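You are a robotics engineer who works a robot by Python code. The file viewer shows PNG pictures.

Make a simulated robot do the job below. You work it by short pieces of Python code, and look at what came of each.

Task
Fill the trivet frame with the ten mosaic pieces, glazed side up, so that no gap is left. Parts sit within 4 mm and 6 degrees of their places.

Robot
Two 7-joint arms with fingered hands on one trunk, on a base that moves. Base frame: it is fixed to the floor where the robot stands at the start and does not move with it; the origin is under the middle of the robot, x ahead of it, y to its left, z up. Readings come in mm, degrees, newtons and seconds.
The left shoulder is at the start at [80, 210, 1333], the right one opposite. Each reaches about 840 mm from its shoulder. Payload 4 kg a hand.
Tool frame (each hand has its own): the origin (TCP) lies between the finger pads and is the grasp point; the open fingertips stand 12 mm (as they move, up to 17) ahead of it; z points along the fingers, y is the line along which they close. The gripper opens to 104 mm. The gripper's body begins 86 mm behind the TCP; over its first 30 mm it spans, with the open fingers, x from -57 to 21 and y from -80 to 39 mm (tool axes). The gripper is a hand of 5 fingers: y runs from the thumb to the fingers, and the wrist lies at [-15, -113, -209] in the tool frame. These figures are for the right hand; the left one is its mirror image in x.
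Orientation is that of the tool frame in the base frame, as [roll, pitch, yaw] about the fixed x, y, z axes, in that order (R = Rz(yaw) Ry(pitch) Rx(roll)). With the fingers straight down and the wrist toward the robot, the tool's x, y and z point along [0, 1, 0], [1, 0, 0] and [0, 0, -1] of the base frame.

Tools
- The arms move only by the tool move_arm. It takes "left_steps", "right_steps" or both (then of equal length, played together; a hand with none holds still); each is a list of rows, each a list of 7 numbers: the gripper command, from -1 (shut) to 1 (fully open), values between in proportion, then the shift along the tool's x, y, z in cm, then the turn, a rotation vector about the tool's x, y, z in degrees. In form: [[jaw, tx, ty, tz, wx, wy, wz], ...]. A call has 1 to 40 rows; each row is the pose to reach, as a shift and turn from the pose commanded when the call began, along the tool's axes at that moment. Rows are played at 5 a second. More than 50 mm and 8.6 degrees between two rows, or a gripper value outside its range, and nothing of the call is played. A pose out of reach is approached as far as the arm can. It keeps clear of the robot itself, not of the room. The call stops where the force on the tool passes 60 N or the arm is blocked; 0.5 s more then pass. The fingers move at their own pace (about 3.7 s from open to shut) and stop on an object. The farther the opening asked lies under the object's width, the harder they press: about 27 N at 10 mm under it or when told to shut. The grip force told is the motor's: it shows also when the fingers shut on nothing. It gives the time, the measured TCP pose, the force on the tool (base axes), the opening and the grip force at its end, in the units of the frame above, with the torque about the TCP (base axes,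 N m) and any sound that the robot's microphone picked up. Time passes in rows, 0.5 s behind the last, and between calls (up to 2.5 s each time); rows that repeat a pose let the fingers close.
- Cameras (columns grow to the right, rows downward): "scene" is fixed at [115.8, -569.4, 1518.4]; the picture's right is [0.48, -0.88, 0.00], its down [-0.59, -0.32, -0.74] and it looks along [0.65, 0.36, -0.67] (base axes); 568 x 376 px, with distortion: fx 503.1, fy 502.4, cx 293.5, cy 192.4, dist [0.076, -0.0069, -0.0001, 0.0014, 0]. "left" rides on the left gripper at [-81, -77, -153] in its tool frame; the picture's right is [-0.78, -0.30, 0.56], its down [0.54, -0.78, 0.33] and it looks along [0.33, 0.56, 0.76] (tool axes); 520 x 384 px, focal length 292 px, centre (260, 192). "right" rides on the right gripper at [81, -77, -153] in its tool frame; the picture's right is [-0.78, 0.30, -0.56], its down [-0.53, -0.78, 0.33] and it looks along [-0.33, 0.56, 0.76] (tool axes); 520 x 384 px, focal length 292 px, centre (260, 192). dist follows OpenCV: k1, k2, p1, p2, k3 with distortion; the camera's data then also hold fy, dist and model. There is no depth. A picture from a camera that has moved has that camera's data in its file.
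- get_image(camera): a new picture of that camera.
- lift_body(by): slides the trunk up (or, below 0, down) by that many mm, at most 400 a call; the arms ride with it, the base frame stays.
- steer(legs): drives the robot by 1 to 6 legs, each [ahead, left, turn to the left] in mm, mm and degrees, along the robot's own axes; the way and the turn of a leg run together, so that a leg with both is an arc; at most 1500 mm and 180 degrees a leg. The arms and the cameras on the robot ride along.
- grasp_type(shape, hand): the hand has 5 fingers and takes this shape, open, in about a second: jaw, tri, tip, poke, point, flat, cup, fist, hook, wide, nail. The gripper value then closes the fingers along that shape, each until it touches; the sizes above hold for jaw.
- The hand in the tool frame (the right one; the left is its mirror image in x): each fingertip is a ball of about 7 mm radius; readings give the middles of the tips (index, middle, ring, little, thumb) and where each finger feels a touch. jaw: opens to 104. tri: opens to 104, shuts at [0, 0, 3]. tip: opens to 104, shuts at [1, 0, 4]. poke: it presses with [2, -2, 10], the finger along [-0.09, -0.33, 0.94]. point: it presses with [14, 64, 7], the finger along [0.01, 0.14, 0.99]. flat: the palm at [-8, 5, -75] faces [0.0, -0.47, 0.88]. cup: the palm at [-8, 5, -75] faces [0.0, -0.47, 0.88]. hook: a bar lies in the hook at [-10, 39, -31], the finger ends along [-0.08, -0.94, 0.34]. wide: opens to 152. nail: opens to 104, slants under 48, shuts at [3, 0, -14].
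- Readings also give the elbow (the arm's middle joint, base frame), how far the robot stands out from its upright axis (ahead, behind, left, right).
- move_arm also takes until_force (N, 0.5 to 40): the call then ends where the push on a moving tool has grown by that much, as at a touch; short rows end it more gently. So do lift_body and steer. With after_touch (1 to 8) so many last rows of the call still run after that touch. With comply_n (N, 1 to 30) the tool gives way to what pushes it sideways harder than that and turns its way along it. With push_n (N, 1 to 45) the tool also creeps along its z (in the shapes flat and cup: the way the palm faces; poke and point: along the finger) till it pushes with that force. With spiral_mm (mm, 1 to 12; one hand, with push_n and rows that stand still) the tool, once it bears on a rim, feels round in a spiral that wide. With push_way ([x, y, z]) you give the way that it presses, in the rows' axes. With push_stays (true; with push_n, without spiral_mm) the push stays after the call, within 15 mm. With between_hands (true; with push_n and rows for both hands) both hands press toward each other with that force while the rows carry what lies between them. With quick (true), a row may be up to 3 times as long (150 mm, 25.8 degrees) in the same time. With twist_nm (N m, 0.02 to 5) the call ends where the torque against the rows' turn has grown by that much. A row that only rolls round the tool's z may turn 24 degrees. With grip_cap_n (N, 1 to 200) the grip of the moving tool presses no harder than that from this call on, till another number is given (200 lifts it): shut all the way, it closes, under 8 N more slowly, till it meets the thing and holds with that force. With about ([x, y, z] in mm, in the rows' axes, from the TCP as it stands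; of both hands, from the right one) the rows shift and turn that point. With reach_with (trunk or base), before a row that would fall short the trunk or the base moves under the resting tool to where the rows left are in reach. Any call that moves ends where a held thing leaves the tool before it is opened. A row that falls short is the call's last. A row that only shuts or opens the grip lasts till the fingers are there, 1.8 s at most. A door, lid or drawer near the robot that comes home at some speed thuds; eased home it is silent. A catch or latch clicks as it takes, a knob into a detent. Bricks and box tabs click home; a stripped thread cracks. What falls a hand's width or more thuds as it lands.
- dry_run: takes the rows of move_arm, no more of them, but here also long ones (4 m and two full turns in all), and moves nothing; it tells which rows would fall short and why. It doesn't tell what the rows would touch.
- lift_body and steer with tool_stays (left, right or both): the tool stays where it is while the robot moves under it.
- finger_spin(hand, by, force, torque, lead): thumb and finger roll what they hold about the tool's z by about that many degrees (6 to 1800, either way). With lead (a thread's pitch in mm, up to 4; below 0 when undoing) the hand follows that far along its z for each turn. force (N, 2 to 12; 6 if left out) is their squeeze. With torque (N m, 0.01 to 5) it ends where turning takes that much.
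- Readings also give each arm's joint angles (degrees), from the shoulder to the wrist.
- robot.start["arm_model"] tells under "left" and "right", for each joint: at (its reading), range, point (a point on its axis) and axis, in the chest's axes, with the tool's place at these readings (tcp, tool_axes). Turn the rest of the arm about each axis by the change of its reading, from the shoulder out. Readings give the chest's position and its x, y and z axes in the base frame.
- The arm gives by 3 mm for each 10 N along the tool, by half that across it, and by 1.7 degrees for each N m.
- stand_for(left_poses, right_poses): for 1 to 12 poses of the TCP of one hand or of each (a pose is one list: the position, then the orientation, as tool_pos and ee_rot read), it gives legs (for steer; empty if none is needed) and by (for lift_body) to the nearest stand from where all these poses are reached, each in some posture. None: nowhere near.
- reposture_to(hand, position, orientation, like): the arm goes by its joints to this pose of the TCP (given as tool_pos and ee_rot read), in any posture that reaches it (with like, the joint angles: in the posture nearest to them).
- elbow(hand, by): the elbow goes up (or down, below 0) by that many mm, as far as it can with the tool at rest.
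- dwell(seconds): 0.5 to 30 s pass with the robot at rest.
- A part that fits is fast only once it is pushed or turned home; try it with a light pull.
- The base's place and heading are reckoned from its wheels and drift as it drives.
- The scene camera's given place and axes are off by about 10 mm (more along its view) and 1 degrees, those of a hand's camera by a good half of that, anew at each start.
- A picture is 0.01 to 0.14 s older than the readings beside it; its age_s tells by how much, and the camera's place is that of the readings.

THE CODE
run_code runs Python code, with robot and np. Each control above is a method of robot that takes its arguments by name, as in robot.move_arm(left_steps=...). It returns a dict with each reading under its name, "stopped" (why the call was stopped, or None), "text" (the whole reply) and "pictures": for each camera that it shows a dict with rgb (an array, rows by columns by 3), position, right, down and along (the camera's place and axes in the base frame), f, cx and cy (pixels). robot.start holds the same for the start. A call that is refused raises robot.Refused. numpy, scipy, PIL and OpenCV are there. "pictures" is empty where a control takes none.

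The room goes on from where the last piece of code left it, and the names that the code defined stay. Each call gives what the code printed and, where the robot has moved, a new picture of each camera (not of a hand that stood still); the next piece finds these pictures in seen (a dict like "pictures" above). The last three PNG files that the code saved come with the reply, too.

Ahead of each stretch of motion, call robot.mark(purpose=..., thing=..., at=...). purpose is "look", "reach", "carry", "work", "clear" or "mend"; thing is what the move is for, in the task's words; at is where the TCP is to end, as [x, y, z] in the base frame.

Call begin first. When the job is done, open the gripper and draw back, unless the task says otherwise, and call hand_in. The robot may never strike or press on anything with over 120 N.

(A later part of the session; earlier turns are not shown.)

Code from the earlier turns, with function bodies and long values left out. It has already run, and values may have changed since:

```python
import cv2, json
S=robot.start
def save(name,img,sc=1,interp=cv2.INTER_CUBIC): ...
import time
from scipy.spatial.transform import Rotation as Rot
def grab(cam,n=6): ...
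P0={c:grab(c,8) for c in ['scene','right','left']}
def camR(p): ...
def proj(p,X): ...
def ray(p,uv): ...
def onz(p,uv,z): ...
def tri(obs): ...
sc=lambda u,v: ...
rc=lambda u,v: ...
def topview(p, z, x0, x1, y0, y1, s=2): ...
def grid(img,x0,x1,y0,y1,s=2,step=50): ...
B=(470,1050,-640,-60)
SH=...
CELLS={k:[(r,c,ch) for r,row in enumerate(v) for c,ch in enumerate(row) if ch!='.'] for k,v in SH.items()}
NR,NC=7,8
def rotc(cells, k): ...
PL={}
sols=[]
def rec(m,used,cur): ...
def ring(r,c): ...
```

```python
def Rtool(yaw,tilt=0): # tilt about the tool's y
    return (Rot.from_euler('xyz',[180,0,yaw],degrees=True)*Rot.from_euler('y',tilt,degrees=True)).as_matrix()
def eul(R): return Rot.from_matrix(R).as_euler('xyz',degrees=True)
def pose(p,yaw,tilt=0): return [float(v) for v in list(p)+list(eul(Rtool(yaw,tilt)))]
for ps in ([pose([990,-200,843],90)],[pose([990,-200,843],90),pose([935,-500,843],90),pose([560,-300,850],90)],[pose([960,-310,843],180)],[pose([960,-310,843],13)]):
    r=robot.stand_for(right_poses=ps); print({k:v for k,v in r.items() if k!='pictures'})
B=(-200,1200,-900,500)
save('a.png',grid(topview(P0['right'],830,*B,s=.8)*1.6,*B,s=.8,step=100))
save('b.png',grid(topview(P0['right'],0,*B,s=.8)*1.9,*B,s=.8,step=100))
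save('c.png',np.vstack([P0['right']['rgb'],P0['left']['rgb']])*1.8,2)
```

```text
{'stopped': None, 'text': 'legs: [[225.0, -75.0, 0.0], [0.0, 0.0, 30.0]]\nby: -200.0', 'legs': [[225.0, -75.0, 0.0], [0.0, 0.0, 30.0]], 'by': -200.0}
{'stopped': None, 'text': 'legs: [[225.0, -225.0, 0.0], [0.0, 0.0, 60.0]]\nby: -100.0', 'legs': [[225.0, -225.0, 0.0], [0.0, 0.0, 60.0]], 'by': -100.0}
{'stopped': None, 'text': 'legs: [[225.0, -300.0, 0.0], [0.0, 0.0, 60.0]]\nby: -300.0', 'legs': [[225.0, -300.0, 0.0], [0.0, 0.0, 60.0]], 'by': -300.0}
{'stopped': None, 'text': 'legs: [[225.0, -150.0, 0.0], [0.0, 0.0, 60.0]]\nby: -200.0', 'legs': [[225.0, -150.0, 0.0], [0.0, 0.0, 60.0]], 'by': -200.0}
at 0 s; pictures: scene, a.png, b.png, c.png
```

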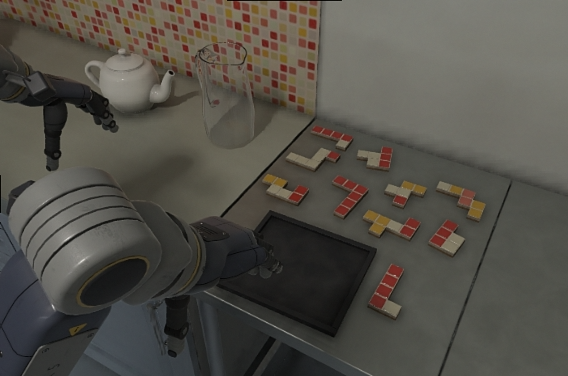

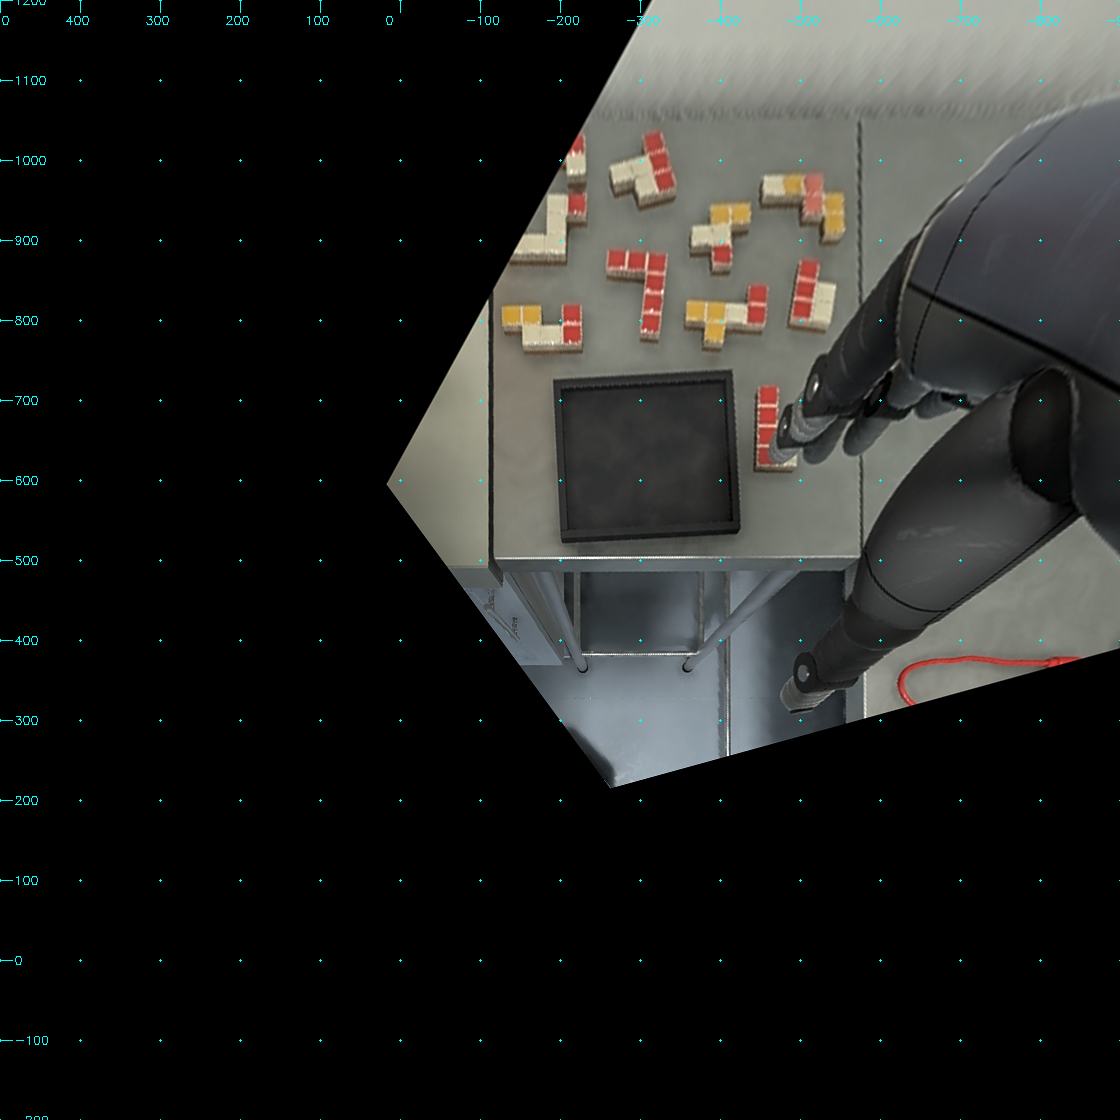

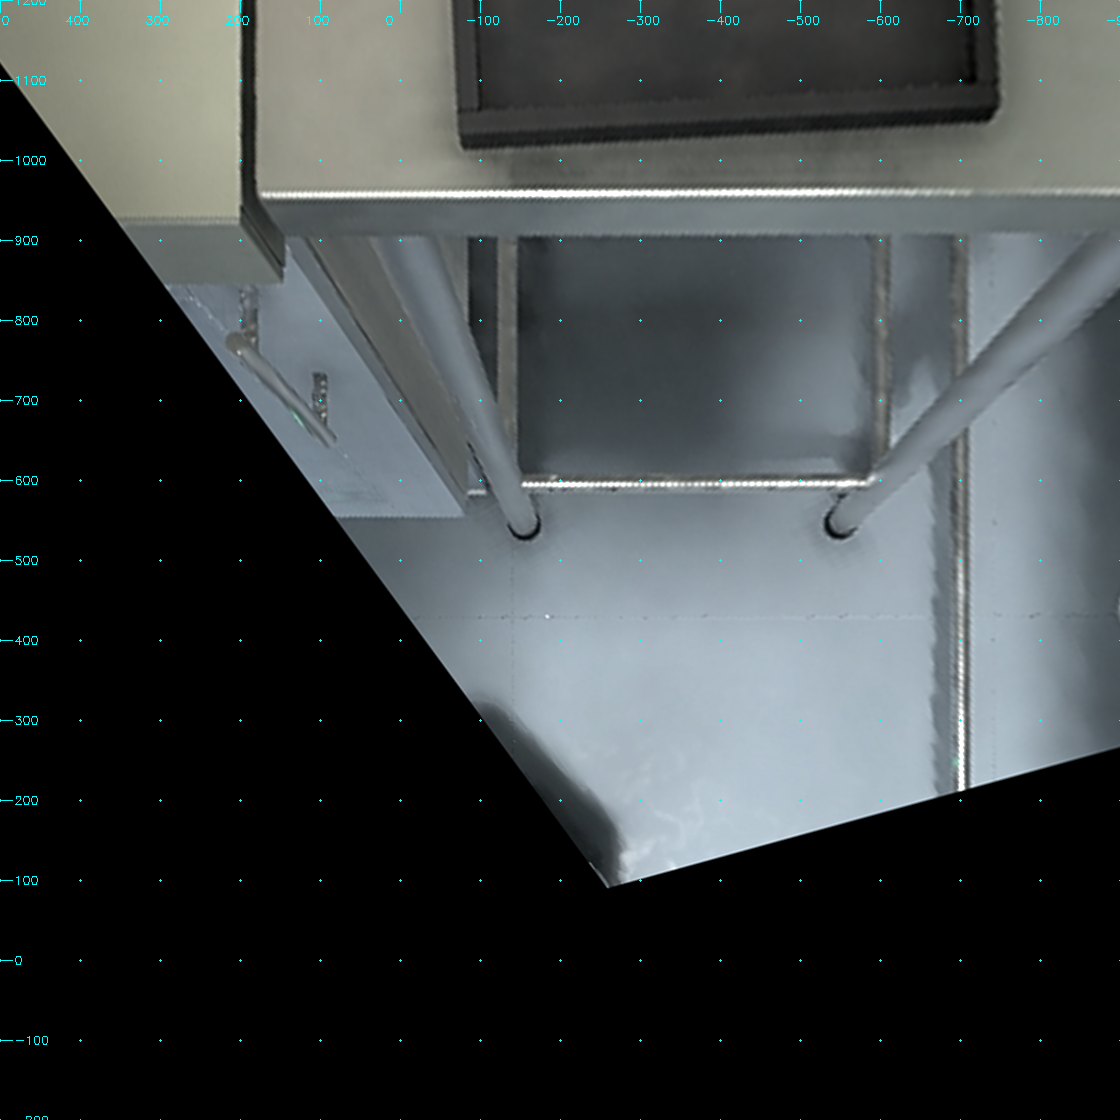

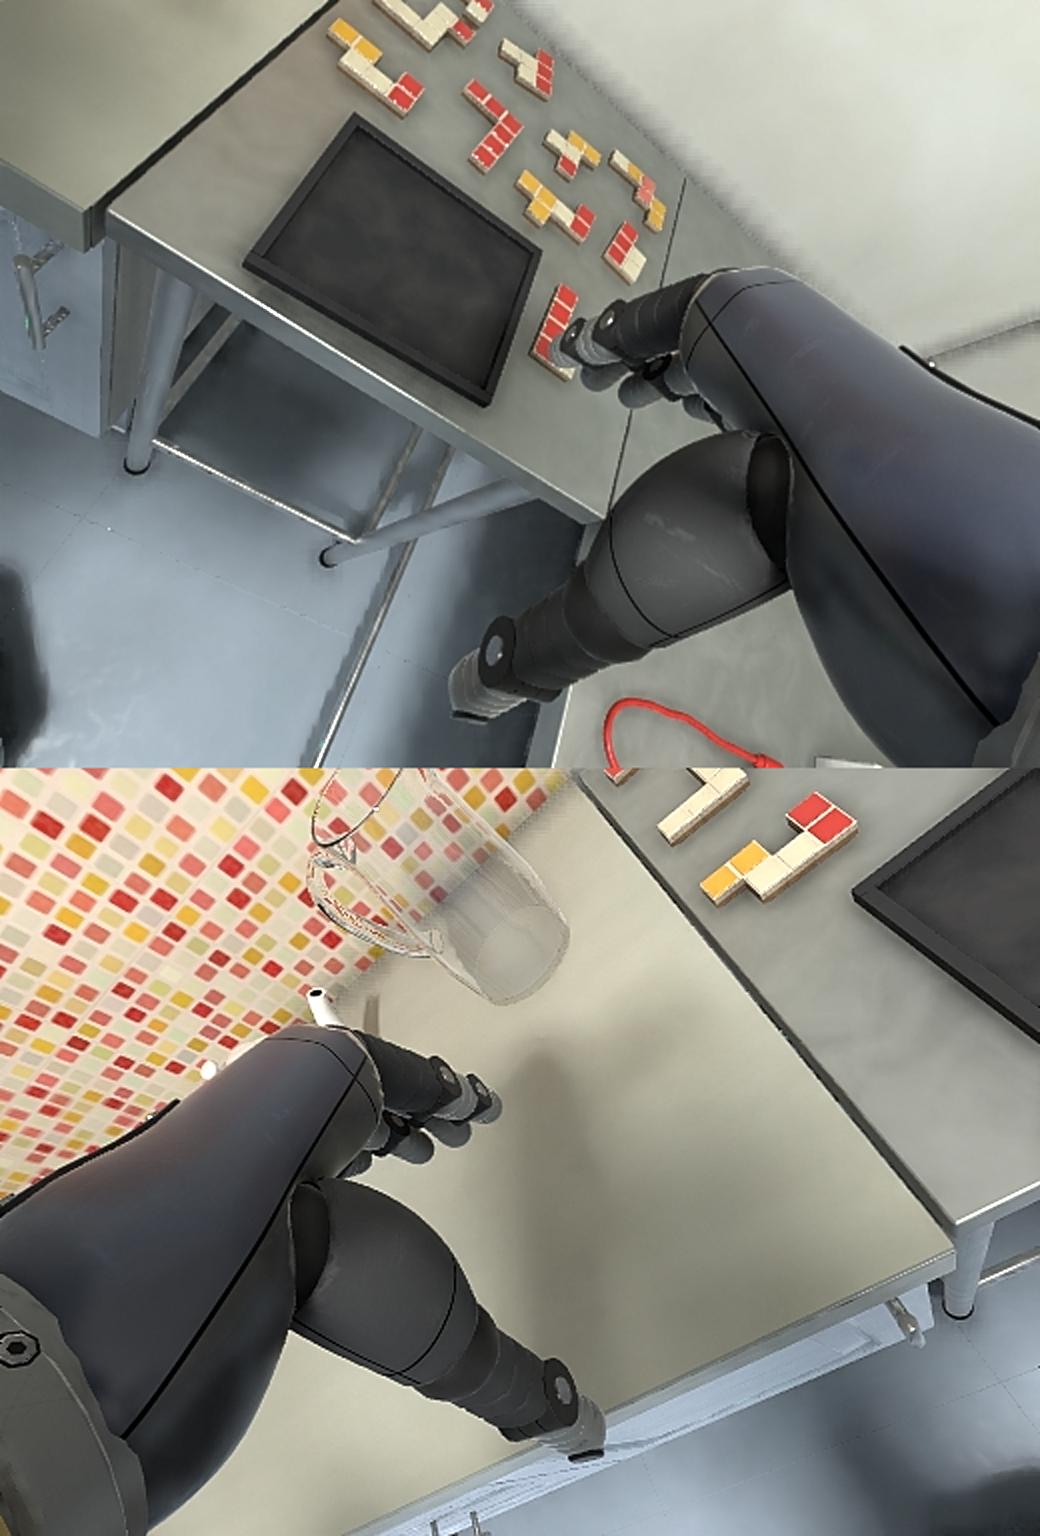

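```python
import os; print(os.cpu_count())
GEO=dict(p=24.2,g=0.5,t=11.5,ck=5.5,ti=1.7, fw=198.,fh=174.,rim=10.,fz=11.,fd=7.)
COM={n:np.mean([(r,c) for r,c,_ in cs],0) for n,cs in CELLS.items()}
def loc(n,r,c,G=None):
    G=G or GEO
    return np.array([-(r-COM[n][0])*G['p'],-(c-COM[n][1])*G['p'],0.])
def T4(R=None,t=(0,0,0)):
    T=np.eye(4); T[:3,3]=t
    if R is not None: T[:3,:3]=R
    return T
def Tz(x,y,z,a): return T4(Rot.from_euler('z',a,degrees=True).as_matrix(),(x,y,z))
def dT(v): return T4(Rot.from_rotvec(v[3:6],degrees=True).as_matrix(),v[:3])
def vT(T): return np.r_[T[:3,3],Rot.from_matrix(T[:3,:3]).as_rotvec(degrees=True)]
def eT(T): return np.r_[T[:3,3],eul(T[:3,:3])]
def ap(T,X): return np.asarray(X,float)@T[:3,:3].T+T[:3,3]
inv=np.linalg.inv
def outline_rc(cells):
    s={(r,c) for r,c,_ in cells}; E={}
    for r,c in s:   # CCW in (r,c) plane
        if (r,c-1) not in s: E[(r-.5,c-.5)]=(r+.5,c-.5)
        if (r+1,c) not in s: E[(r+.5,c-.5)]=(r+.5,c+.5)
        if (r,c+1) not in s: E[(r+.5,c+.5)]=(r-.5,c+.5)
        if (r-1,c) not in s: E[(r-.5,c+.5)]=(r-.5,c-.5)
    a=min(E); P=[a]
    while E[P[-1]]!=a: P.append(E[P[-1]])
    P=np.array(P); d1=P-np.roll(P,1,0); d2=np.roll(P,-1,0)-P
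    k=np.abs(d1-d2).sum(1)>0
    nin=np.c_[-d1[:,1],d1[:,0]]+np.c_[-d2[:,1],d2[:,0]]
    return P[k],nin[k]
OUT={n:outline_rc(cs) for n,cs in CELLS.items()}
def outline(n,G=None,g=None):
    G=G or GEO; P,N=OUT[n]; g=G['g'] if g is None else g
    Q=-(P-COM[n])*G['p']-N*g
    return np.c_[Q,np.zeros(len(Q))]
def sides(O,z0,z1,campos,lab0,inward=False):
    out=[]
    for a,b in zip(O,np.roll(O,-1,0)):
        d=b-a; nrm=np.array([d[1],-d[0],0])*(-1 if inward else 1)
        if nrm@(campos-a)>0:
            k=int(round(np.arctan2(nrm[1],nrm[0])/(np.pi/2)))%4
            out.append((-np.linalg.norm((a+b)/2-campos),np.array([[a[0],a[1],z0],[b[0],b[1],z0],[b[0],b[1],z1],[a[0],a[1],z1]]),lab0+k))
    out.sort(key=lambda q:q[0]); return [(q[1],q[2]) for q in out]
SQ=np.array([[-1,-1,0],[1,-1,0],[1,1,0],[-1,1,0.]])
# labels 0 bg,1-4 cork,5-8 body,9 top,10-13 tiles,14 floor,15-18 inner,19-22 outer,23 rim top
NL=24
def polys(n,T,campos,G):
    cp=ap(inv(T),campos); L=[]
    if n=='frame':
        I=SQ*[G['fh']/2,G['fw']/2,0]; O=SQ*[G['fh']/2+G['rim'],G['fw']/2+G['rim'],0]
        L+=[(0,I-[0,0,G['fd']],14)]+[(1,)+q for q in sides(I,-G['fd'],0,cp,15,True)]+[(2.5,)+q for q in sides(O,-G['fz'],0,cp,19)]
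        for i in range(4): L.append((2.6,np.array([I[i],O[i],O[(i+1)%4],I[(i+1)%4]]),23))
    else:
        O=outline(n,G)
        L+=[(2,)+q for q in sides(O,-G['t'],-G['t']+G['ck'],cp,1)]+[(3,)+q for q in sides(O,-G['t']+G['ck'],0,cp,5)]+[(4,O,9)]
        for r,c,ch in CELLS[n]: L.append((5,loc(n,r,c,G)+SQ*(G['p']/2-G['ti']),10+'RWYP'.index(ch)))
    return [(o,ap(T,P),l) for o,P,l in L]
def labels(p,objs,roi,G,ss,top=None):
    u0,v0,u1,v1=roi; im=np.zeros(((v1-v0)*ss,(u1-u0)*ss),np.uint8); L=[]
    for n,T in objs.items(): L+=[(o+(10 if n==top else 0),P,l) for o,P,l in polys(n,T,p['position'],G)]
    L.sort(key=lambda q:q[0])
    for o,P,l in L:
        q=((proj(p,P)-[u0,v0])*ss-.5)*16
        cv2.fillPoly(im,[np.round(q).astype(np.int32)],int(l),cv2.LINE_8,4)
    return im
def psf(a,ps):
    b=cv2.GaussianBlur(a,(0,0),ps[0]); return b+ps[1]*(b-cv2.GaussianBlur(b,(0,0),ps[2]))
def shade(lab,col,ss,ps):
    lut=np.zeros((256,1,3),np.float32); lut[:NL,0]=col
    im=cv2.LUT(cv2.merge([lab]*3),lut)
    return psf(cv2.resize(im,(lab.shape[1]//ss,lab.shape[0]//ss),interpolation=cv2.INTER_AREA),ps)
PSF={'scene':[.6,.3,1.2],'right':[.55,.6,1.2],'left':[.4,.3,1.2]}
def fit(p,n,T,cam,dof=(0,1,5),gp=(),G=None,others=None,mask=None,it=6,ss=6,band=3,coarse=(2.5,1.2),top=None,prior=None,fitpsf=False,sub=None):
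    G=dict(G or GEO); others=others or {}; H_,W_=p['rgb'].shape[:2]; ps=list(PSF[cam]); T0=T.copy()
    for k in range(it+2*len(coarse)):
        cb=coarse[k//2] if k<2*len(coarse) else 0
        uv=np.vstack([proj(p,P) for _,P,_ in polys(n,T,p['position'],G)]); bd=int(band+2*cb); m=bd+5
        roi=(max(0,int(uv[:,0].min())-m),max(0,int(uv[:,1].min())-m),min(W_,int(uv[:,0].max())+m),min(H_,int(uv[:,1].max())+m))
        if roi[2]-roi[0]<12 or roi[3]-roi[1]<12: return None
        I=p['rgb'][roi[1]:roi[3],roi[0]:roi[2]].astype(np.float32); sz=(I.shape[1],I.shape[0])
        own=labels(p,{n:T},roi,G,1); own=((own>0)&(own!=14)).astype(np.uint8)
        W=cv2.dilate(own,cv2.getStructuringElement(cv2.MORPH_ELLIPSE,(2*bd+1,2*bd+1))).astype(np.float32)
        if mask is not None: W*=~mask[roi[1]:roi[3],roi[0]:roi[2]]
        if W.sum()<60: return None
        lab=labels(p,{**others,n:T},roi,G,ss,top)
        ls=[l for l in np.nonzero(np.bincount(lab[::2,::2].ravel(),minlength=NL))[0]]
        Bs=np.stack([psf(cv2.resize((lab==l).astype(np.float32),sz,interpolation=cv2.INTER_AREA),ps) for l in ls],-1)
        gain=np.ones(I.shape[:2],np.float32); w=W.copy(); sel=W>0
        for _ in range(3):
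            A=(Bs*(gain*np.sqrt(w))[...,None])[sel]; y=(I*np.sqrt(w)[...,None])[sel]; mu=I[sel].mean(0)
            c=np.linalg.solve(A.T@A+.05*np.eye(len(ls)),A.T@y+.05*mu); M=(Bs@c).astype(np.float32)
            gain=(cv2.GaussianBlur((I*M).sum(2)*w,(0,0),6)+20)/(cv2.GaussianBlur((M*M).sum(2)*w,(0,0),6)+20)
            res=I-M*gain[...,None]; e=np.sqrt((res**2).mean(2)); s0=max(3.,4*np.median(e[sel]))*(3 if cb else 1)
            w=(W/(1+(e/s0)**2)).astype(np.float32)
        col=np.tile(mu,(NL,1)); col[ls]=c
        mmpx=np.linalg.norm(T[:3,3]-p['position'])/p['f']; h=.33*mmpx; Js=[]; Lh=100 if n=='frame' else 35
        for d in dof:
            v=np.zeros(6); st=h if d<3 else np.degrees(h/Lh); v[d]=st
            Js.append((shade(labels(p,{**others,n:T@dT(v)},roi,G,ss,top),col,ss,ps)-shade(labels(p,{**others,n:T@dT(-v)},roi,G,ss,top),col,ss,ps))/(2*st))
        for q in gp:
            st=h/2 if q=='p' else (2*h if q in('fw','fh') else h)
            Js.append((shade(labels(p,{**others,n:T},roi,{**G,q:G[q]+st},ss,top),col,ss,ps)-shade(labels(p,{**others,n:T},roi,{**G,q:G[q]-st},ss,top),col,ss,ps))/(2*st))
        fp=fitpsf and not cb
        if fp:
            for j in (0,1):
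                q=list(ps); q[j]+=.05; Js.append((shade(lab,col,ss,q)-M)/.05)
        f=(lambda a:cv2.GaussianBlur(a*W[...,None],(0,0),cb)) if cb else (lambda a:a)
        sw=np.sqrt(w)[...,None]
        J=np.stack([(f(j*gain[...,None])*sw)[sel] for j in Js],-1); y=(f(res)*sw)[sel]
        if not cb:
            Q=np.linalg.solve(A.T@A+.05*np.eye(len(ls)),A.T@J.reshape(len(A),-1)); J=J-.7*(A@Q).reshape(J.shape)
        J=J.reshape(-1,len(Js)).astype(float); y=y.ravel(); s2=(y**2).mean()*6
        Hs=J.T@J/s2; g=J.T@y/s2
        if prior is not None:
            cur=vT(inv(T0)@T)
            for i,d in enumerate(dof): Hs[i,i]+=1/prior[d]**2; g[i]-=cur[d]/prior[d]**2
        damp=np.array([(1e-3 if d in(0,1,5) else (50 if cb else .02)) for d in dof]+[1e5 if cb else .5]*len(gp)+[200]*(2*fp))
        x=np.linalg.solve(Hs+np.diag(damp),g); v=np.zeros(6); v[list(dof)]=x[:len(dof)]; T=T@dT(v)
        for i,q in enumerate(gp): G[q]+=x[len(dof)+i]
        if fp: ps[0]=max(.3,ps[0]+x[-2]); ps[1]+=x[-1]
    return dict(T=T,G=G,rms=np.sqrt((y**2).mean()),sd=np.sqrt(np.diag(inv(Hs+1e-6*np.eye(len(Hs))))),H=Hs,I=I,M=M*gain[...,None],W=W,ps=ps,last=x,col=col)
def showfit(name,fs,sc=5,gain=1.5):
    rows=[np.hstack([f['I']*gain,f['M']*gain*(.6+.4*f['W'][...,None]),128+3*(f['I']-f['M'])*f['W'][...,None]]) for f in fs]
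    w=max(r.shape[1] for r in rows); save(name,np.vstack([np.pad(r,((0,2),(0,w-r.shape[1]),(0,0))) for r in rows]).astype(np.float32),sc,cv2.INTER_NEAREST)
# first guesses from the scene top view: (cell, pixel, angle)
G0={'A':((0,0),(183,117),0),'B':((0,2),(523,114),14),'C':((0,3),(334,261),0),'D':((0,0),(167,529),0),'E':((0,0),(428,398),-5),'F':((0,1),(682,295),0),'G':((0,0),(809,229),0),'H':((1,0),(619,529),-4),'I':((0,0),(893,436),-9),'J':((0,0),(792,738),-1)}
TS={}
t0=time.time(); fs=[]
for n,(rc_,uv,a) in G0.items():
    T=Tz(1050-uv[1]/2,-60-uv[0]/2,841,a)@T4(t=-loc(n,*rc_))
    f=fit(P0['scene'],n,T,'scene',gp=('p','g','t','ck','ti'),ss=12,coarse=(1.2,),fitpsf=True,it=10); TS[n]=f['T']; fs.append(f)
    print(n,eT(f['T']),{k:round(f['G'][k],2) for k in ('p','g','t','ck','ti')},round(f['rms'],1),np.array(f['ps']))
print(time.time()-t0)
showfit('a.png',fs[:5]); showfit('b.png',fs[5:])
```

```text
2
A [ 986.16 -195.7   841.      0.      0.      1.17] {'p': np.float64(24.43), 'g': np.float64(0.96), 't': np.float64(11.5), 'ck': np.float64(5.61), 'ti': np.float64(1.43)} 4.0 [0.49 0.06 1.2 ]
B [ 959.91 -312.82  841.      0.      0.     14.84] {'p': np.float64(24.44), 'g': np.float64(0.69), 't': np.float64(10.72), 'ck': np.float64(4.8), 'ti': np.float64(1.73)} 4.0 [0.45 0.11 1.2 ]
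C [ 891.51 -192.46  841.      0.      0.     -1.9 ] {'p': np.float64(24.46), 'g': np.float64(0.58), 't': np.float64(10.86), 'ck': np.float64(5.19), 'ti': np.float64(1.53)} 3.4 [0.45 0.07 1.2 ]
D [ 772.74 -185.34  841.      0.      0.      0.31] {'p': np.float64(24.57), 'g': np.float64(0.86), 't': np.float64(11.25), 'ck': np.float64(5.63), 'ti': np.float64(1.79)} 4.8 [ 0.47 -0.05  1.2 ]
E [ 821.73 -307.7   841.      0.      0.     -6.48] {'p': np.float64(24.34), 'g': np.float64(0.66), 't': np.float64(11.12), 'ck': np.float64(5.55), 'ti': np.float64(1.35)} 4.4 [ 0.44 -0.23  1.2 ]
F [ 882.3  -401.53  841.      0.      0.      1.56] {'p': np.float64(24.12), 'g': np.float64(0.47), 't': np.float64(10.9), 'ck': np.float64(4.75), 'ti': np.float64(1.67)} 4.2 [0.52 0.01 1.2 ]
G [ 918.91 -509.46  841.      0.      0.      0.62] {'p': np.float64(24.37), 'g': np.float64(0.76), 't': np.float64(10.66), 'ck': np.float64(4.65), 'ti': np.float64(1.74)} 4.1 [ 0.46 -0.14  1.2 ]
H [ 781.86 -410.3   841.      0.      0.     -5.  ] {'p': np.float64(24.39), 'g': np.float64(0.74), 't': np.float64(11.15), 'ck': np.float64(5.28), 'ti': np.float64(1.73)} 4.4 [ 0.44 -0.15  1.2 ]
I [ 801.07 -511.14  841.      0.      0.    -10.19] {'p': np.float64(24.35), 'g': np.float64(0.71), 't': np.float64(10.99), 'ck': np.float64(5.04), 'ti': np.float64(1.55)} 4.1 [0.49 0.08 1.2 ]
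J [ 636.66 -459.23  841.      0.      0.     -2.11] {'p': np.float64(24.48), 'g': np.float64(0.74), 't': np.float64(11.21), 'ck': np.float64(5.22), 'ti': np.float64(1.65)} 4.8 [ 0.48 -0.01  1.2 ]
7.9836649894714355
at 0 s; pictures: a.png, b.png
```

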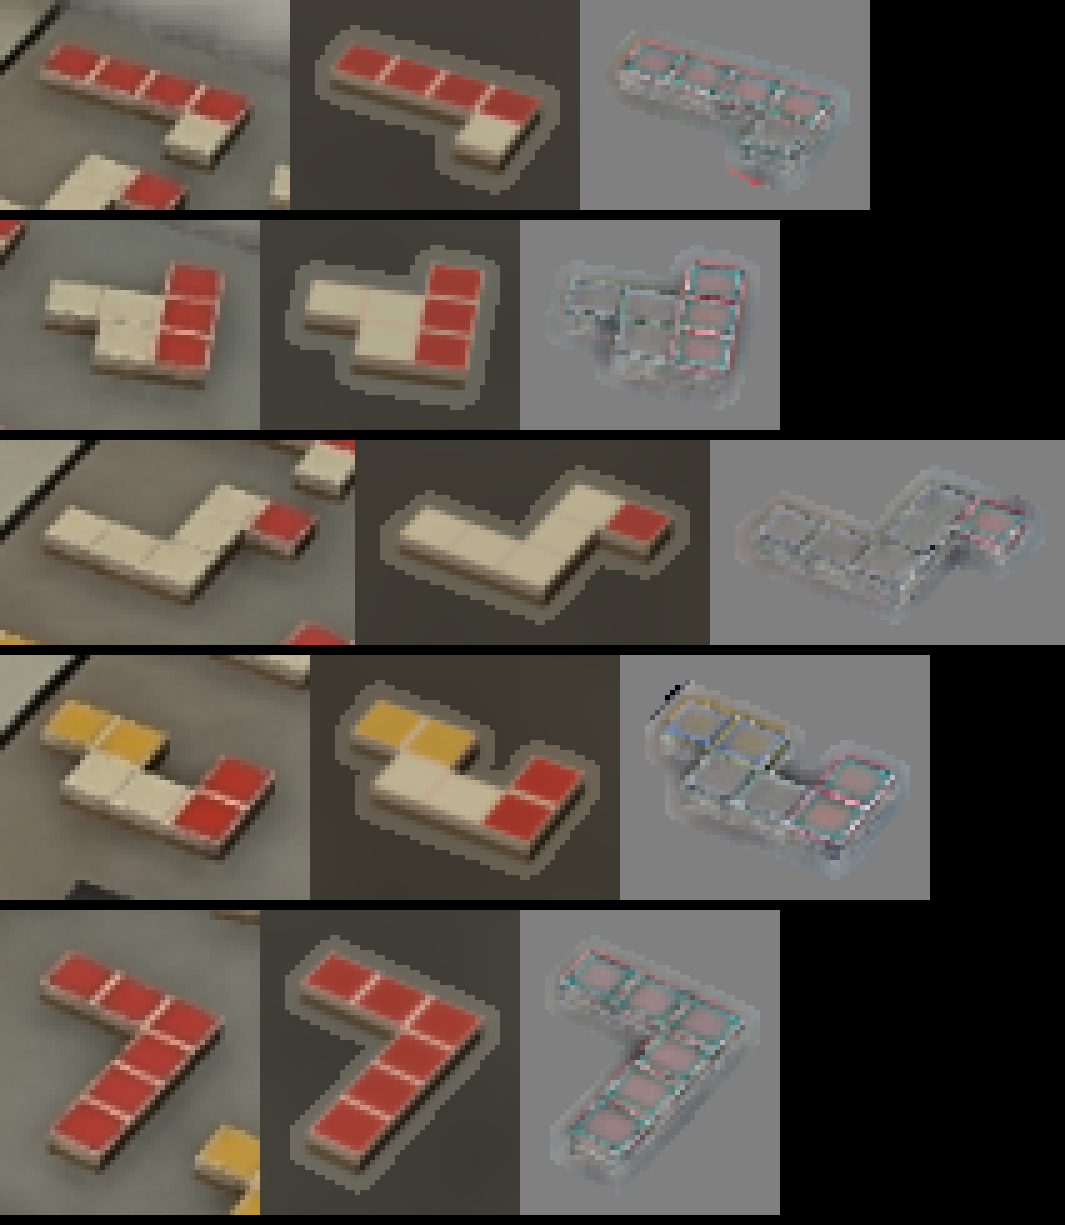

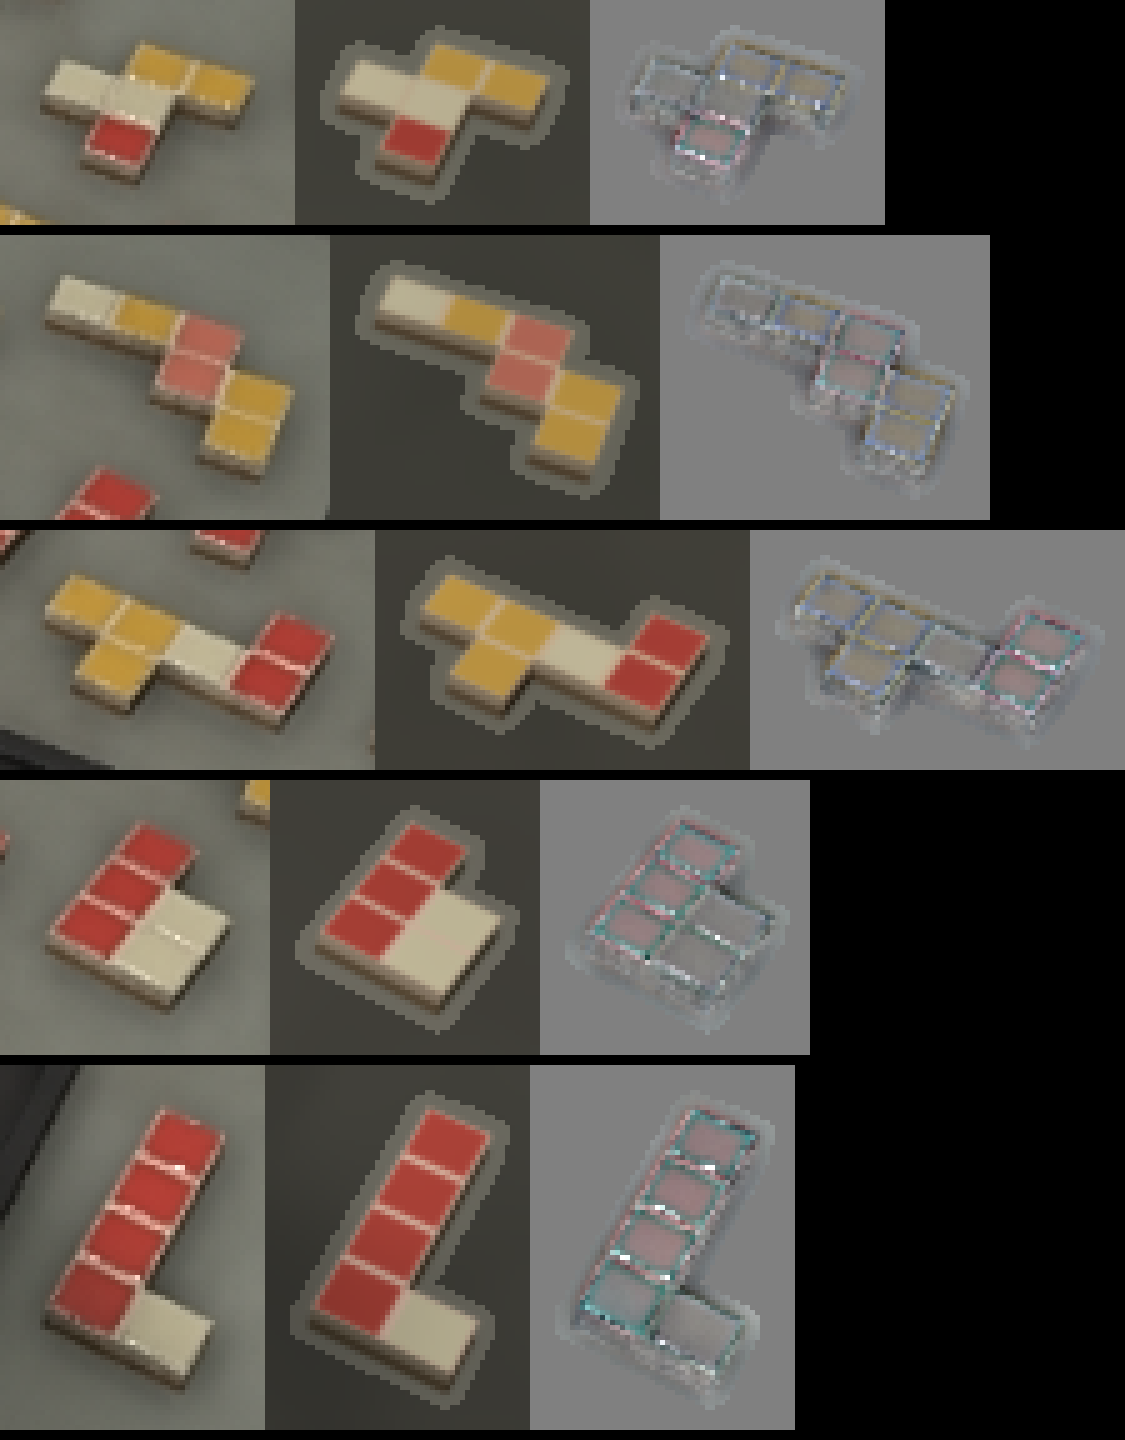

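```python
YC=np.array([[.299,.587,.114],[-.1687,-.3313,.5],[.5,-.4187,-.0813]],np.float32); YCi=inv(YC).astype(np.float32)
def psfY(a,ps):
    b=cv2.GaussianBlur(a,(0,0),ps[0]); return b+ps[1]*(b-cv2.GaussianBlur(b,(0,0),1.2))
def psfC(a,ps): return cv2.GaussianBlur(a,(0,0),ps[2])
def shade(lab,col,ss,ps):
    lut=np.zeros((256,1,3),np.float32); lut[:NL,0]=col
    im=cv2.resize(cv2.LUT(cv2.merge([lab]*3),lut),(lab.shape[1]//ss,lab.shape[0]//ss),interpolation=cv2.INTER_AREA)
    o=psfC(im,ps); o[...,0]=psfY(np.ascontiguousarray(im[...,0]),ps); return o
PSF={'scene':[.47,.2,1.0],'right':[.5,.6,1.0],'left':[.4,.3,1.0]}
def fit(p,n,T,cam,dof=(0,1,5),gp=(),G=None,others=None,mask=None,it=6,ss=6,band=3,coarse=(2.5,1.2),top=None,prior=None,fitpsf=False):
    G=dict(G or GEO); others={k:v for k,v in (others or {}).items() if k!=n}; H_,W_=p['rgb'].shape[:2]; ps=list(PSF[cam]); T0=T.copy()
    if mask is None: mask=p.get('mask')
    for k in range(it+3*len(coarse)):
        cb=coarse[k//3] if k<3*len(coarse) else 0
        PP=np.vstack([P for _,P,_ in polys(n,T,p['position'],G)])
        if ((PP-p['position'])@p['along']).min()<15: return None
        uv=proj(p,PP); bd=int(band+2*cb); m=bd+5
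        roi=(max(0,int(uv[:,0].min())-m),max(0,int(uv[:,1].min())-m),min(W_,int(uv[:,0].max())+m),min(H_,int(uv[:,1].max())+m))
        if roi[2]-roi[0]<12 or roi[3]-roi[1]<12: return None
        I=(p['rgb'][roi[1]:roi[3],roi[0]:roi[2]].astype(np.float32))@YC.T; sz=(I.shape[1],I.shape[0])
        own=labels(p,{n:T},roi,G,1); own=((own>0)&(own!=14)).astype(np.uint8)
        W=cv2.dilate(own,cv2.getStructuringElement(cv2.MORPH_ELLIPSE,(2*bd+1,2*bd+1))).astype(np.float32)
        if mask is not None: W*=~mask[roi[1]:roi[3],roi[0]:roi[2]]
        if (W*own).sum()<60: return None
        lab=labels(p,{**others,n:T},roi,G,ss,top)
        ls=[l for l in np.nonzero(np.bincount(lab[::2,::2].ravel(),minlength=NL))[0]]
        cov=[cv2.resize((lab==l).astype(np.uint8)*255,sz,interpolation=cv2.INTER_AREA).astype(np.float32)/255 for l in ls]
        BY=np.stack([psfY(a,ps) for a in cov],-1); BC=np.stack([psfC(a,ps) for a in cov],-1); Bs=[BY,BC,BC]
        gain=np.ones(I.shape[:2],np.float32); w=W.copy(); sel=W>0; mu=I[sel].mean(0); rg=.05*np.eye(len(ls))
        for _ in range(3):
            As=[(b*(gain*np.sqrt(w))[...,None])[sel] for b in Bs]; y=(I*np.sqrt(w)[...,None])[sel]
            c=np.stack([np.linalg.solve(A.T@A+rg,A.T@y[:,j]+.05*mu[j]) for j,A in enumerate(As)],-1)
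            M=np.stack([Bs[j]@c[:,j] for j in range(3)],-1).astype(np.float32)
            gain=(cv2.GaussianBlur((I*M).sum(2)*w,(0,0),6+2*cb)+8)/(cv2.GaussianBlur((M*M).sum(2)*w,(0,0),6+2*cb)+8)
            res=I-M*gain[...,None]; e=np.sqrt((res**2).sum(2)); s0=max(3.,4*np.median(e[sel]))*(3 if cb else 1)
            w=(W/(1+(e/s0)**2)).astype(np.float32)
        col=np.tile(mu,(NL,1)); col[ls]=c
        mmpx=np.linalg.norm(T[:3,3]-p['position'])/p['f']; h=.33*mmpx; Js=[]; Lh=100 if n=='frame' else 35
        rd=lambda T_,G_:shade(labels(p,{**others,n:T_},roi,G_,ss,top),col,ss,ps)
        for d in dof:
            v=np.zeros(6); st=h if d<3 else np.degrees(h/Lh); v[d]=st
            Js.append((rd(T@dT(v),G)-rd(T@dT(-v),G))/(2*st))
        gq=() if cb else gp
        for q in gq:
            st=h/2 if q=='p' else (2*h if q in('fw','fh') else h)
            Js.append((rd(T,{**G,q:G[q]+st})-rd(T,{**G,q:G[q]-st}))/(2*st))
        fp=bool(fitpsf and not cb)
        if fp:
            for j in (0,1,2):
                q=list(ps); q[j]+=.05; Js.append((shade(lab,col,ss,q)-shade(lab,col,ss,ps))/.05)
        f=(lambda a:cv2.GaussianBlur(a*W[...,None],(0,0),cb)) if cb else (lambda a:a)
        sw=np.sqrt(w)[...,None]
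        J=np.stack([(f(j*gain[...,None])*sw)[sel] for j in Js],-1); y=(f(res)*sw)[sel]
        if not cb:
            for j,A in enumerate(As): J[:,j]-=.7*A@np.linalg.solve(A.T@A+rg,A.T@J[:,j])
        J=J.reshape(-1,len(Js)).astype(float); rms=np.sqrt((y**2).sum(1).mean()); y=y.ravel(); s2=rms**2*6
        Hs=J.T@J/s2; g=J.T@y/s2; Hd=Hs.copy(); gd=g.copy()
        if prior is not None:
            cur=vT(inv(T0)@T)
            for i,d in enumerate(dof): Hs[i,i]+=1/prior[d]**2; g[i]-=cur[d]/prior[d]**2
        damp=np.array([(1e-3 if d in(0,1,5) else (50 if cb else .02)) for d in dof]+[.5]*len(gq)+[200]*(3*fp))
        x=np.linalg.solve(Hs+np.diag(damp),g); v=np.zeros(6); v[list(dof)]=x[:len(dof)]; Tl=T; T=T@dT(v)
        for i,q in enumerate(gq): G[q]=float(G[q]+x[len(dof)+i])
        if fp: ps=[max(.3,ps[0]+x[-3]),ps[1]+x[-2],ps[2]+x[-1]]
    return dict(T=T,G=G,rms=float(rms),sd=np.sqrt(np.diag(inv(Hs+1e-6*np.eye(len(Hs))))),H=Hd,g=gd,Tl=Tl,I=I@YCi.T,M=(M*gain[...,None])@YCi.T,W=W,ps=ps,last=x,col=col,vis=float((W*own).sum()))
fs=[]
for n in TS:
    f=fit(P0['scene'],n,TS[n],'scene',gp=('p','g','t','ck','ti'),ss=12,coarse=(),fitpsf=True,it=10); TS[n]=f['T']; fs.append(f)
    print(n,eT(f['T']),{k:round(f['G'][k],2) for k in ('p','g','t','ck','ti')},round(f['rms'],1),np.array(f['ps']))
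def pmask(shape,*pls):
    m=np.zeros(shape[:2],np.uint8)
    for q in pls: cv2.fillPoly(m,[np.array(q,np.int32)],1)
    return m>0
P0['scene']['mask']=pmask((376,568),[(0,160),(200,210),(240,218),(262,232),(287,262),(282,278),(265,282),(245,280),(215,292),(190,376),(0,376)])
P0['right']['mask']=pmask((384,520),[(275,175),(285,155),(350,132),(400,128),(520,190),(520,384),(220,384),(218,330),(290,270),(320,225),(335,205),(290,200)])
f=fit(P0['scene'],'frame',Tz(613,-306,841,2.5),'scene',gp=('fw','fh','rim','fz','fd'),ss=10,it=10); print(eT(f['T']),f['G'],f['rms'],f['sd']); TS['frame']=f['T']
f2=fit(P0['right'],'frame',Tz(622,-307,841,3),'right',gp=('fw','fh','rim','fz','fd'),ss=10,it=10); print(eT(f2['T']),f2['G'],f2['rms'],f2['sd'])
showfit('a.png',fs[:5]); showfit('b.png',[f,f2],3,2.5)
f3=fit(P0['left'],'D',Tz(793,-168,841,0),'left',gp=('p','g','t','ck','ti'),ss=12,fitpsf=True,it=10); print(eT(f3['T']),f3['G'],f3['ps'],f3['rms'])
showfit('c.png',[f3])
```

```text
A [ 986.18 -195.72  841.      0.      0.      1.15] {'p': 24.46, 'g': 0.96, 't': 11.66, 'ck': 5.84, 'ti': 1.44} 3.3 [0.49 0.36 1.12]
B [ 959.91 -312.8   841.      0.      0.     14.89] {'p': 24.49, 'g': 0.79, 't': 10.87, 'ck': 5.03, 'ti': 1.73} 3.3 [0.44 0.34 1.1 ]
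C [ 891.56 -192.43  841.      0.      0.     -1.93] {'p': 24.48, 'g': 0.64, 't': 10.97, 'ck': 5.31, 'ti': 1.55} 3.2 [0.44 0.09 1.06]
D [ 772.74 -185.46  841.      0.      0.      0.3 ] {'p': 24.62, 'g': 0.91, 't': 11.49, 'ck': 5.72, 'ti': 1.68} 3.9 [0.46 0.29 1.17]
E [ 821.69 -307.79  841.      0.      0.     -6.42] {'p': 24.36, 'g': 0.6, 't': 11.3, 'ck': 5.78, 'ti': 1.35} 3.8 [0.48 0.26 1.19]
F [ 882.29 -401.48  841.      0.      0.      1.56] {'p': 24.22, 'g': 0.53, 't': 10.96, 'ck': 4.88, 'ti': 1.56} 3.4 [0.51 0.28 1.12]
G [ 918.88 -509.44  841.      0.      0.      0.59] {'p': 24.42, 'g': 0.81, 't': 10.96, 'ck': 5.19, 'ti': 1.43} 3.5 [0.46 0.27 1.15]
H [ 781.91 -410.28  841.      0.      0.     -4.96] {'p': 24.42, 'g': 0.77, 't': 11.41, 'ck': 5.51, 'ti': 1.61} 3.5 [0.47 0.29 1.14]
I [ 801.03 -511.1   841.      0.      0.    -10.24] {'p': 24.41, 'g': 0.8, 't': 11.22, 'ck': 5.32, 'ti': 1.57} 3.0 [0.5  0.42 1.13]
J [ 636.68 -459.23  841.      0.      0.     -2.1 ] {'p': 24.48, 'g': 0.72, 't': 11.36, 'ck': 5.5, 'ti': 1.62} 4.1 [0.5  0.41 1.16]
[ 612.41 -305.96  841.      0.      0.      1.92] {'p': 24.2, 'g': 0.5, 't': 11.5, 'ck': 5.5, 'ti': 1.7, 'fw': 199.7639418181197, 'fh': 171.15354887033374, 'rim': 10.71169083593151, 'fz': 10.485506768417673, 'fd': 5.7697760352155845} 2.604294776916504 [0.09 0.07 0.03 0.3  0.31 0.14 0.29 0.33]
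[ 622.94 -307.33  841.      0.      0.      2.96] {'p': 24.2, 'g': 0.5, 't': 11.5, 'ck': 5.5, 'ti': 1.7, 'fw': 200.4417963007742, 'fh': 174.55530599599658, 'rim': 9.43300332579163, 'fz': 10.878276007353193, 'fd': 7.1700689491897265} 2.932865619659424 [0.08 0.03 0.02 0.14 0.2  0.07 0.26 0.25]
[ 792.01 -168.45  841.      0.      0.      0.97] {'p': 24.410087434757887, 'g': 0.5878868495216858, 't': 12.076334212220809, 'ck': 6.300349033827655, 'ti': 1.3891635198594805, 'fw': 198.0, 'fh': 174.0, 'rim': 10.0, 'fz': 11.0, 'fd': 7.0} [0.3, np.float64(0.3368824301527906), np.float64(1.0323871386569798)] 5.272862434387207
at 0 s; pictures: a.png, b.png, c.png
```

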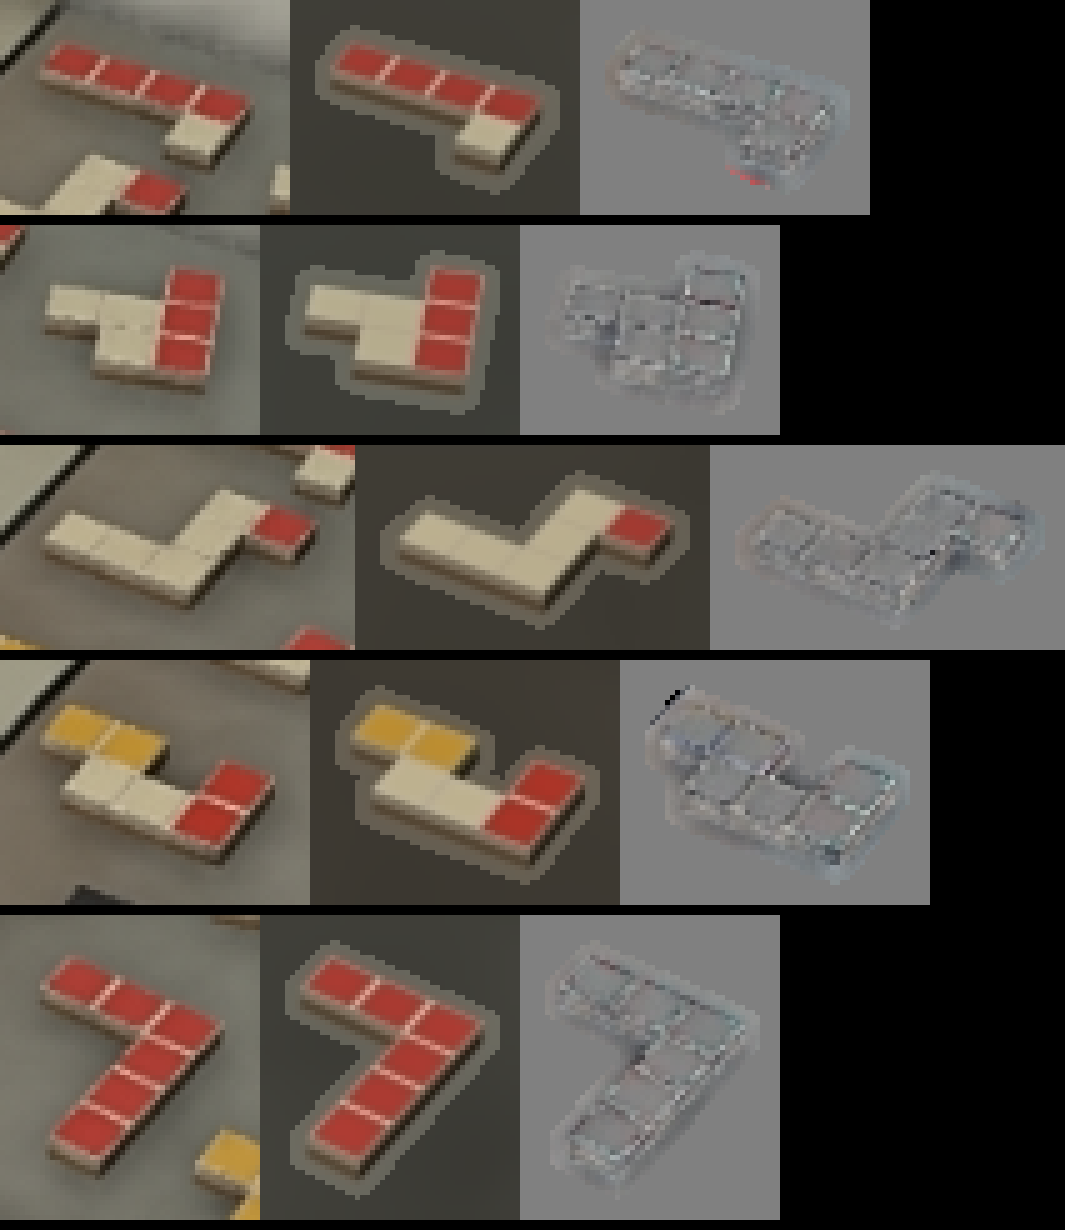

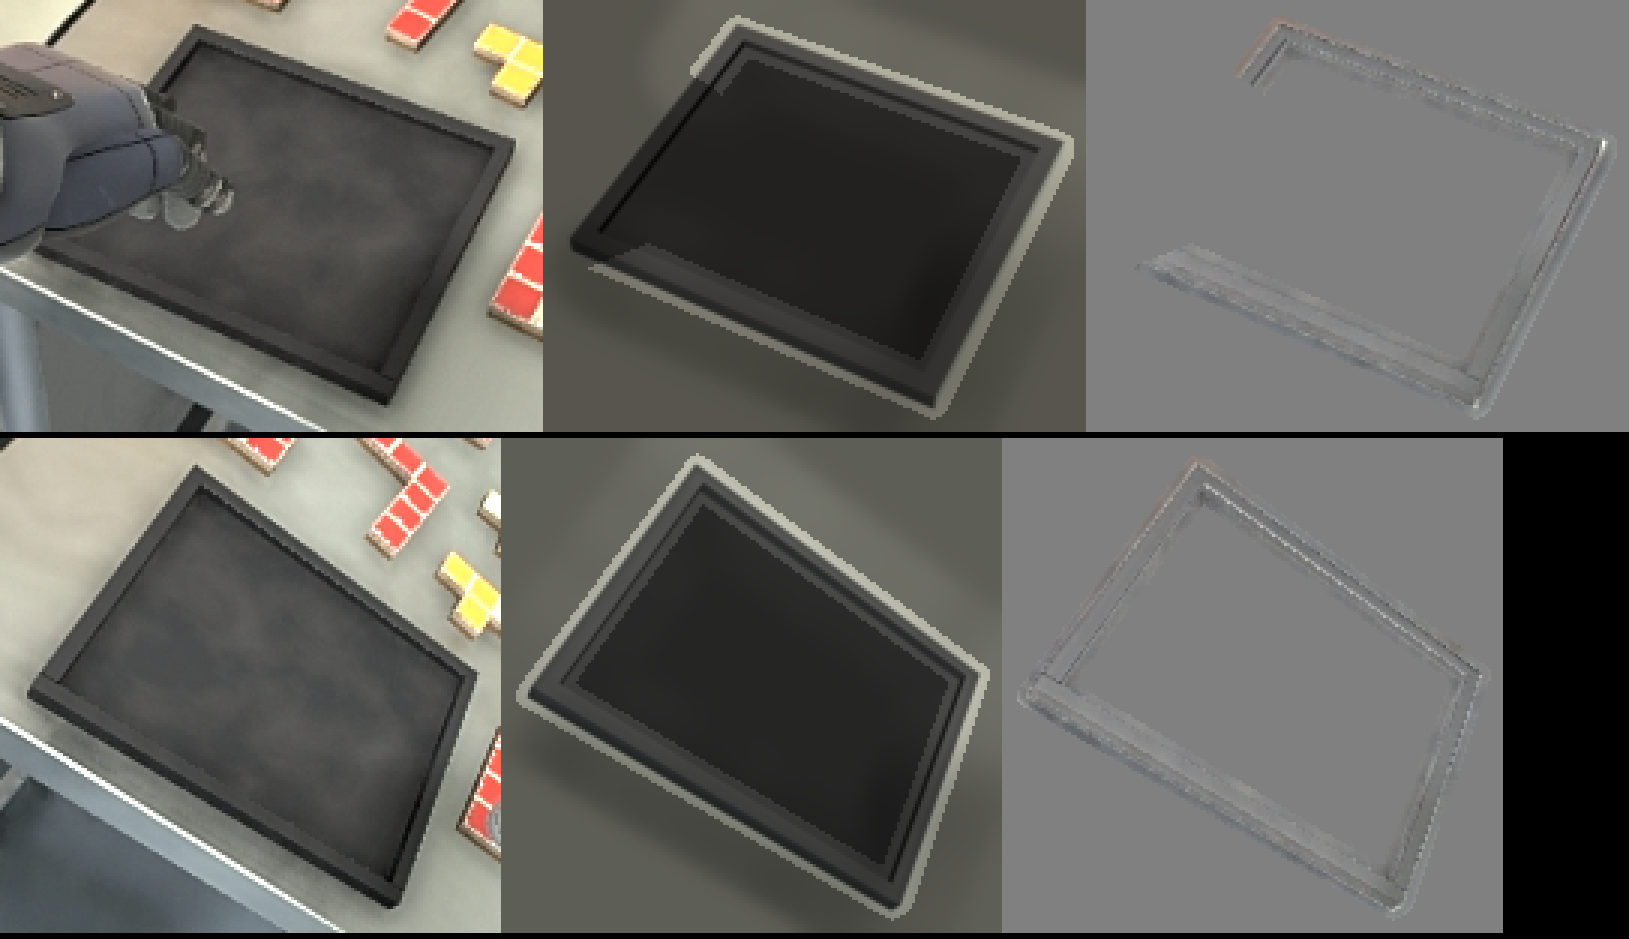

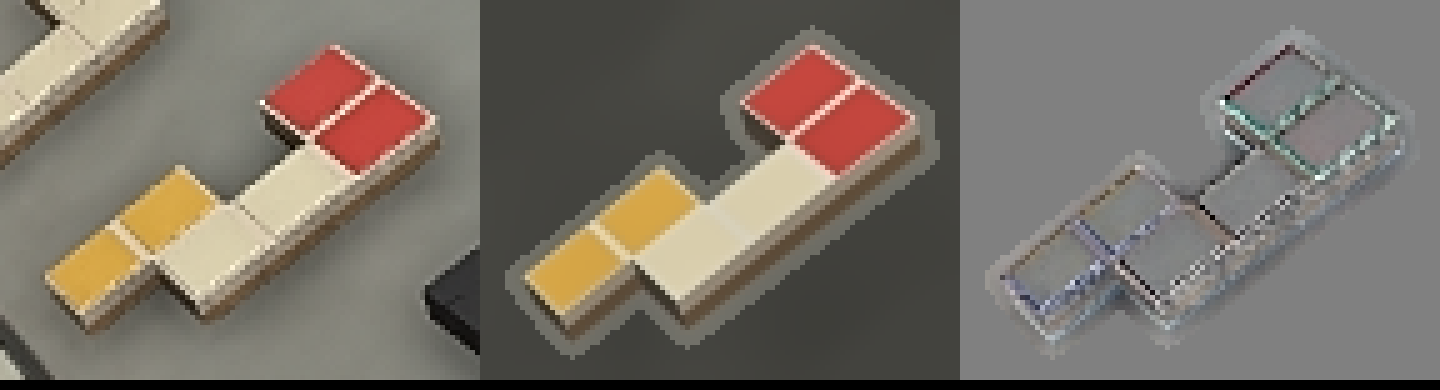

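```python
PSF={'scene':[.48,.32,1.13],'right':[.5,.6,1.1],'left':[.3,.33,1.03]}
GEO.update(p=24.2,g=.7,t=11.5,ck=5.7,ti=1.5,fw=197.5,fh=173.3,rim=10.,fz=11.,fd=7.)
AM=S['arm_model']
def fk(h,q,full=False):
    m=AM[h]; T=np.eye(4); pts=[]; axs=[]
    for i in range(7):
        a=np.array(m['axis'][i]); a/=np.linalg.norm(a); P=np.array(m['point'][i])
        pts.append(ap(T,P)); axs.append(T[:3,:3]@a)
        R=Rot.from_rotvec(a*np.radians(q[i]-m['at'][i])).as_matrix(); T=T@T4(R,P-R@P)
    E=T@T4(Rot.from_matrix(np.array(m['tool_axes']).T).as_matrix(),m['tcp'])
    return (E,np.array(pts),np.array(axs)) if full else E
for h in ('right','left'):
    E,pts,axs=fk(h,np.zeros(7),True); print(h,E,pts,axs,sep='\n'); print(ap(inv(E),pts[5]))
```

```text
right
[[  -0.      0.8    -0.6    43.78]
 [   1.     -0.     -0.   -194.56]
 [  -0.     -0.6    -0.8  -835.12]
 [   0.      0.      0.      1.  ]]
[[  77.1  -208.9    70.4 ]
 [  77.31 -208.95    0.4 ]
 [  77.44 -209.04  -89.58]
 [  57.9  -209.2  -299.66]
 [  78.13 -209.2  -395.65]
 [  78.58 -209.42 -599.64]
 [  78.71 -209.43 -669.66]]
[[ 0. -0. -1.]
 [ 0. -1.  0.]
 [ 0. -0. -1.]
 [ 0. -1.  0.]
 [ 0. -0. -1.]
 [ 0. -1.  0.]
 [ 0. -0. -1.]]
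[ -15.04 -113.48 -209.23]
left
[[  -0.      0.8    -0.6    43.58]
 [   1.     -0.     -0.    195.4 ]
 [  -0.     -0.6    -0.8  -835.36]
 [   0.      0.      0.      1.  ]]
[[  77.1   211.1    70.1 ]
 [  77.31  211.02    0.1 ]
 [  77.49  210.95  -89.89]
 [  57.86  210.76 -299.92]
 [  78.1   210.76 -395.87]
 [  78.43  210.62 -599.9 ]
 [  78.57  210.51 -669.92]]
[[-0.  0.  1.]
 [-0. -1.  0.]
 [-0.  0.  1.]
 [-0. -1.  0.]
 [-0.  0.  1.]
 [ 0. -1.  0.]
 [-0.  0.  1.]]
[  15.03 -113.49 -209.24]
at 0 s; pictures: none, as the robot has not moved
```

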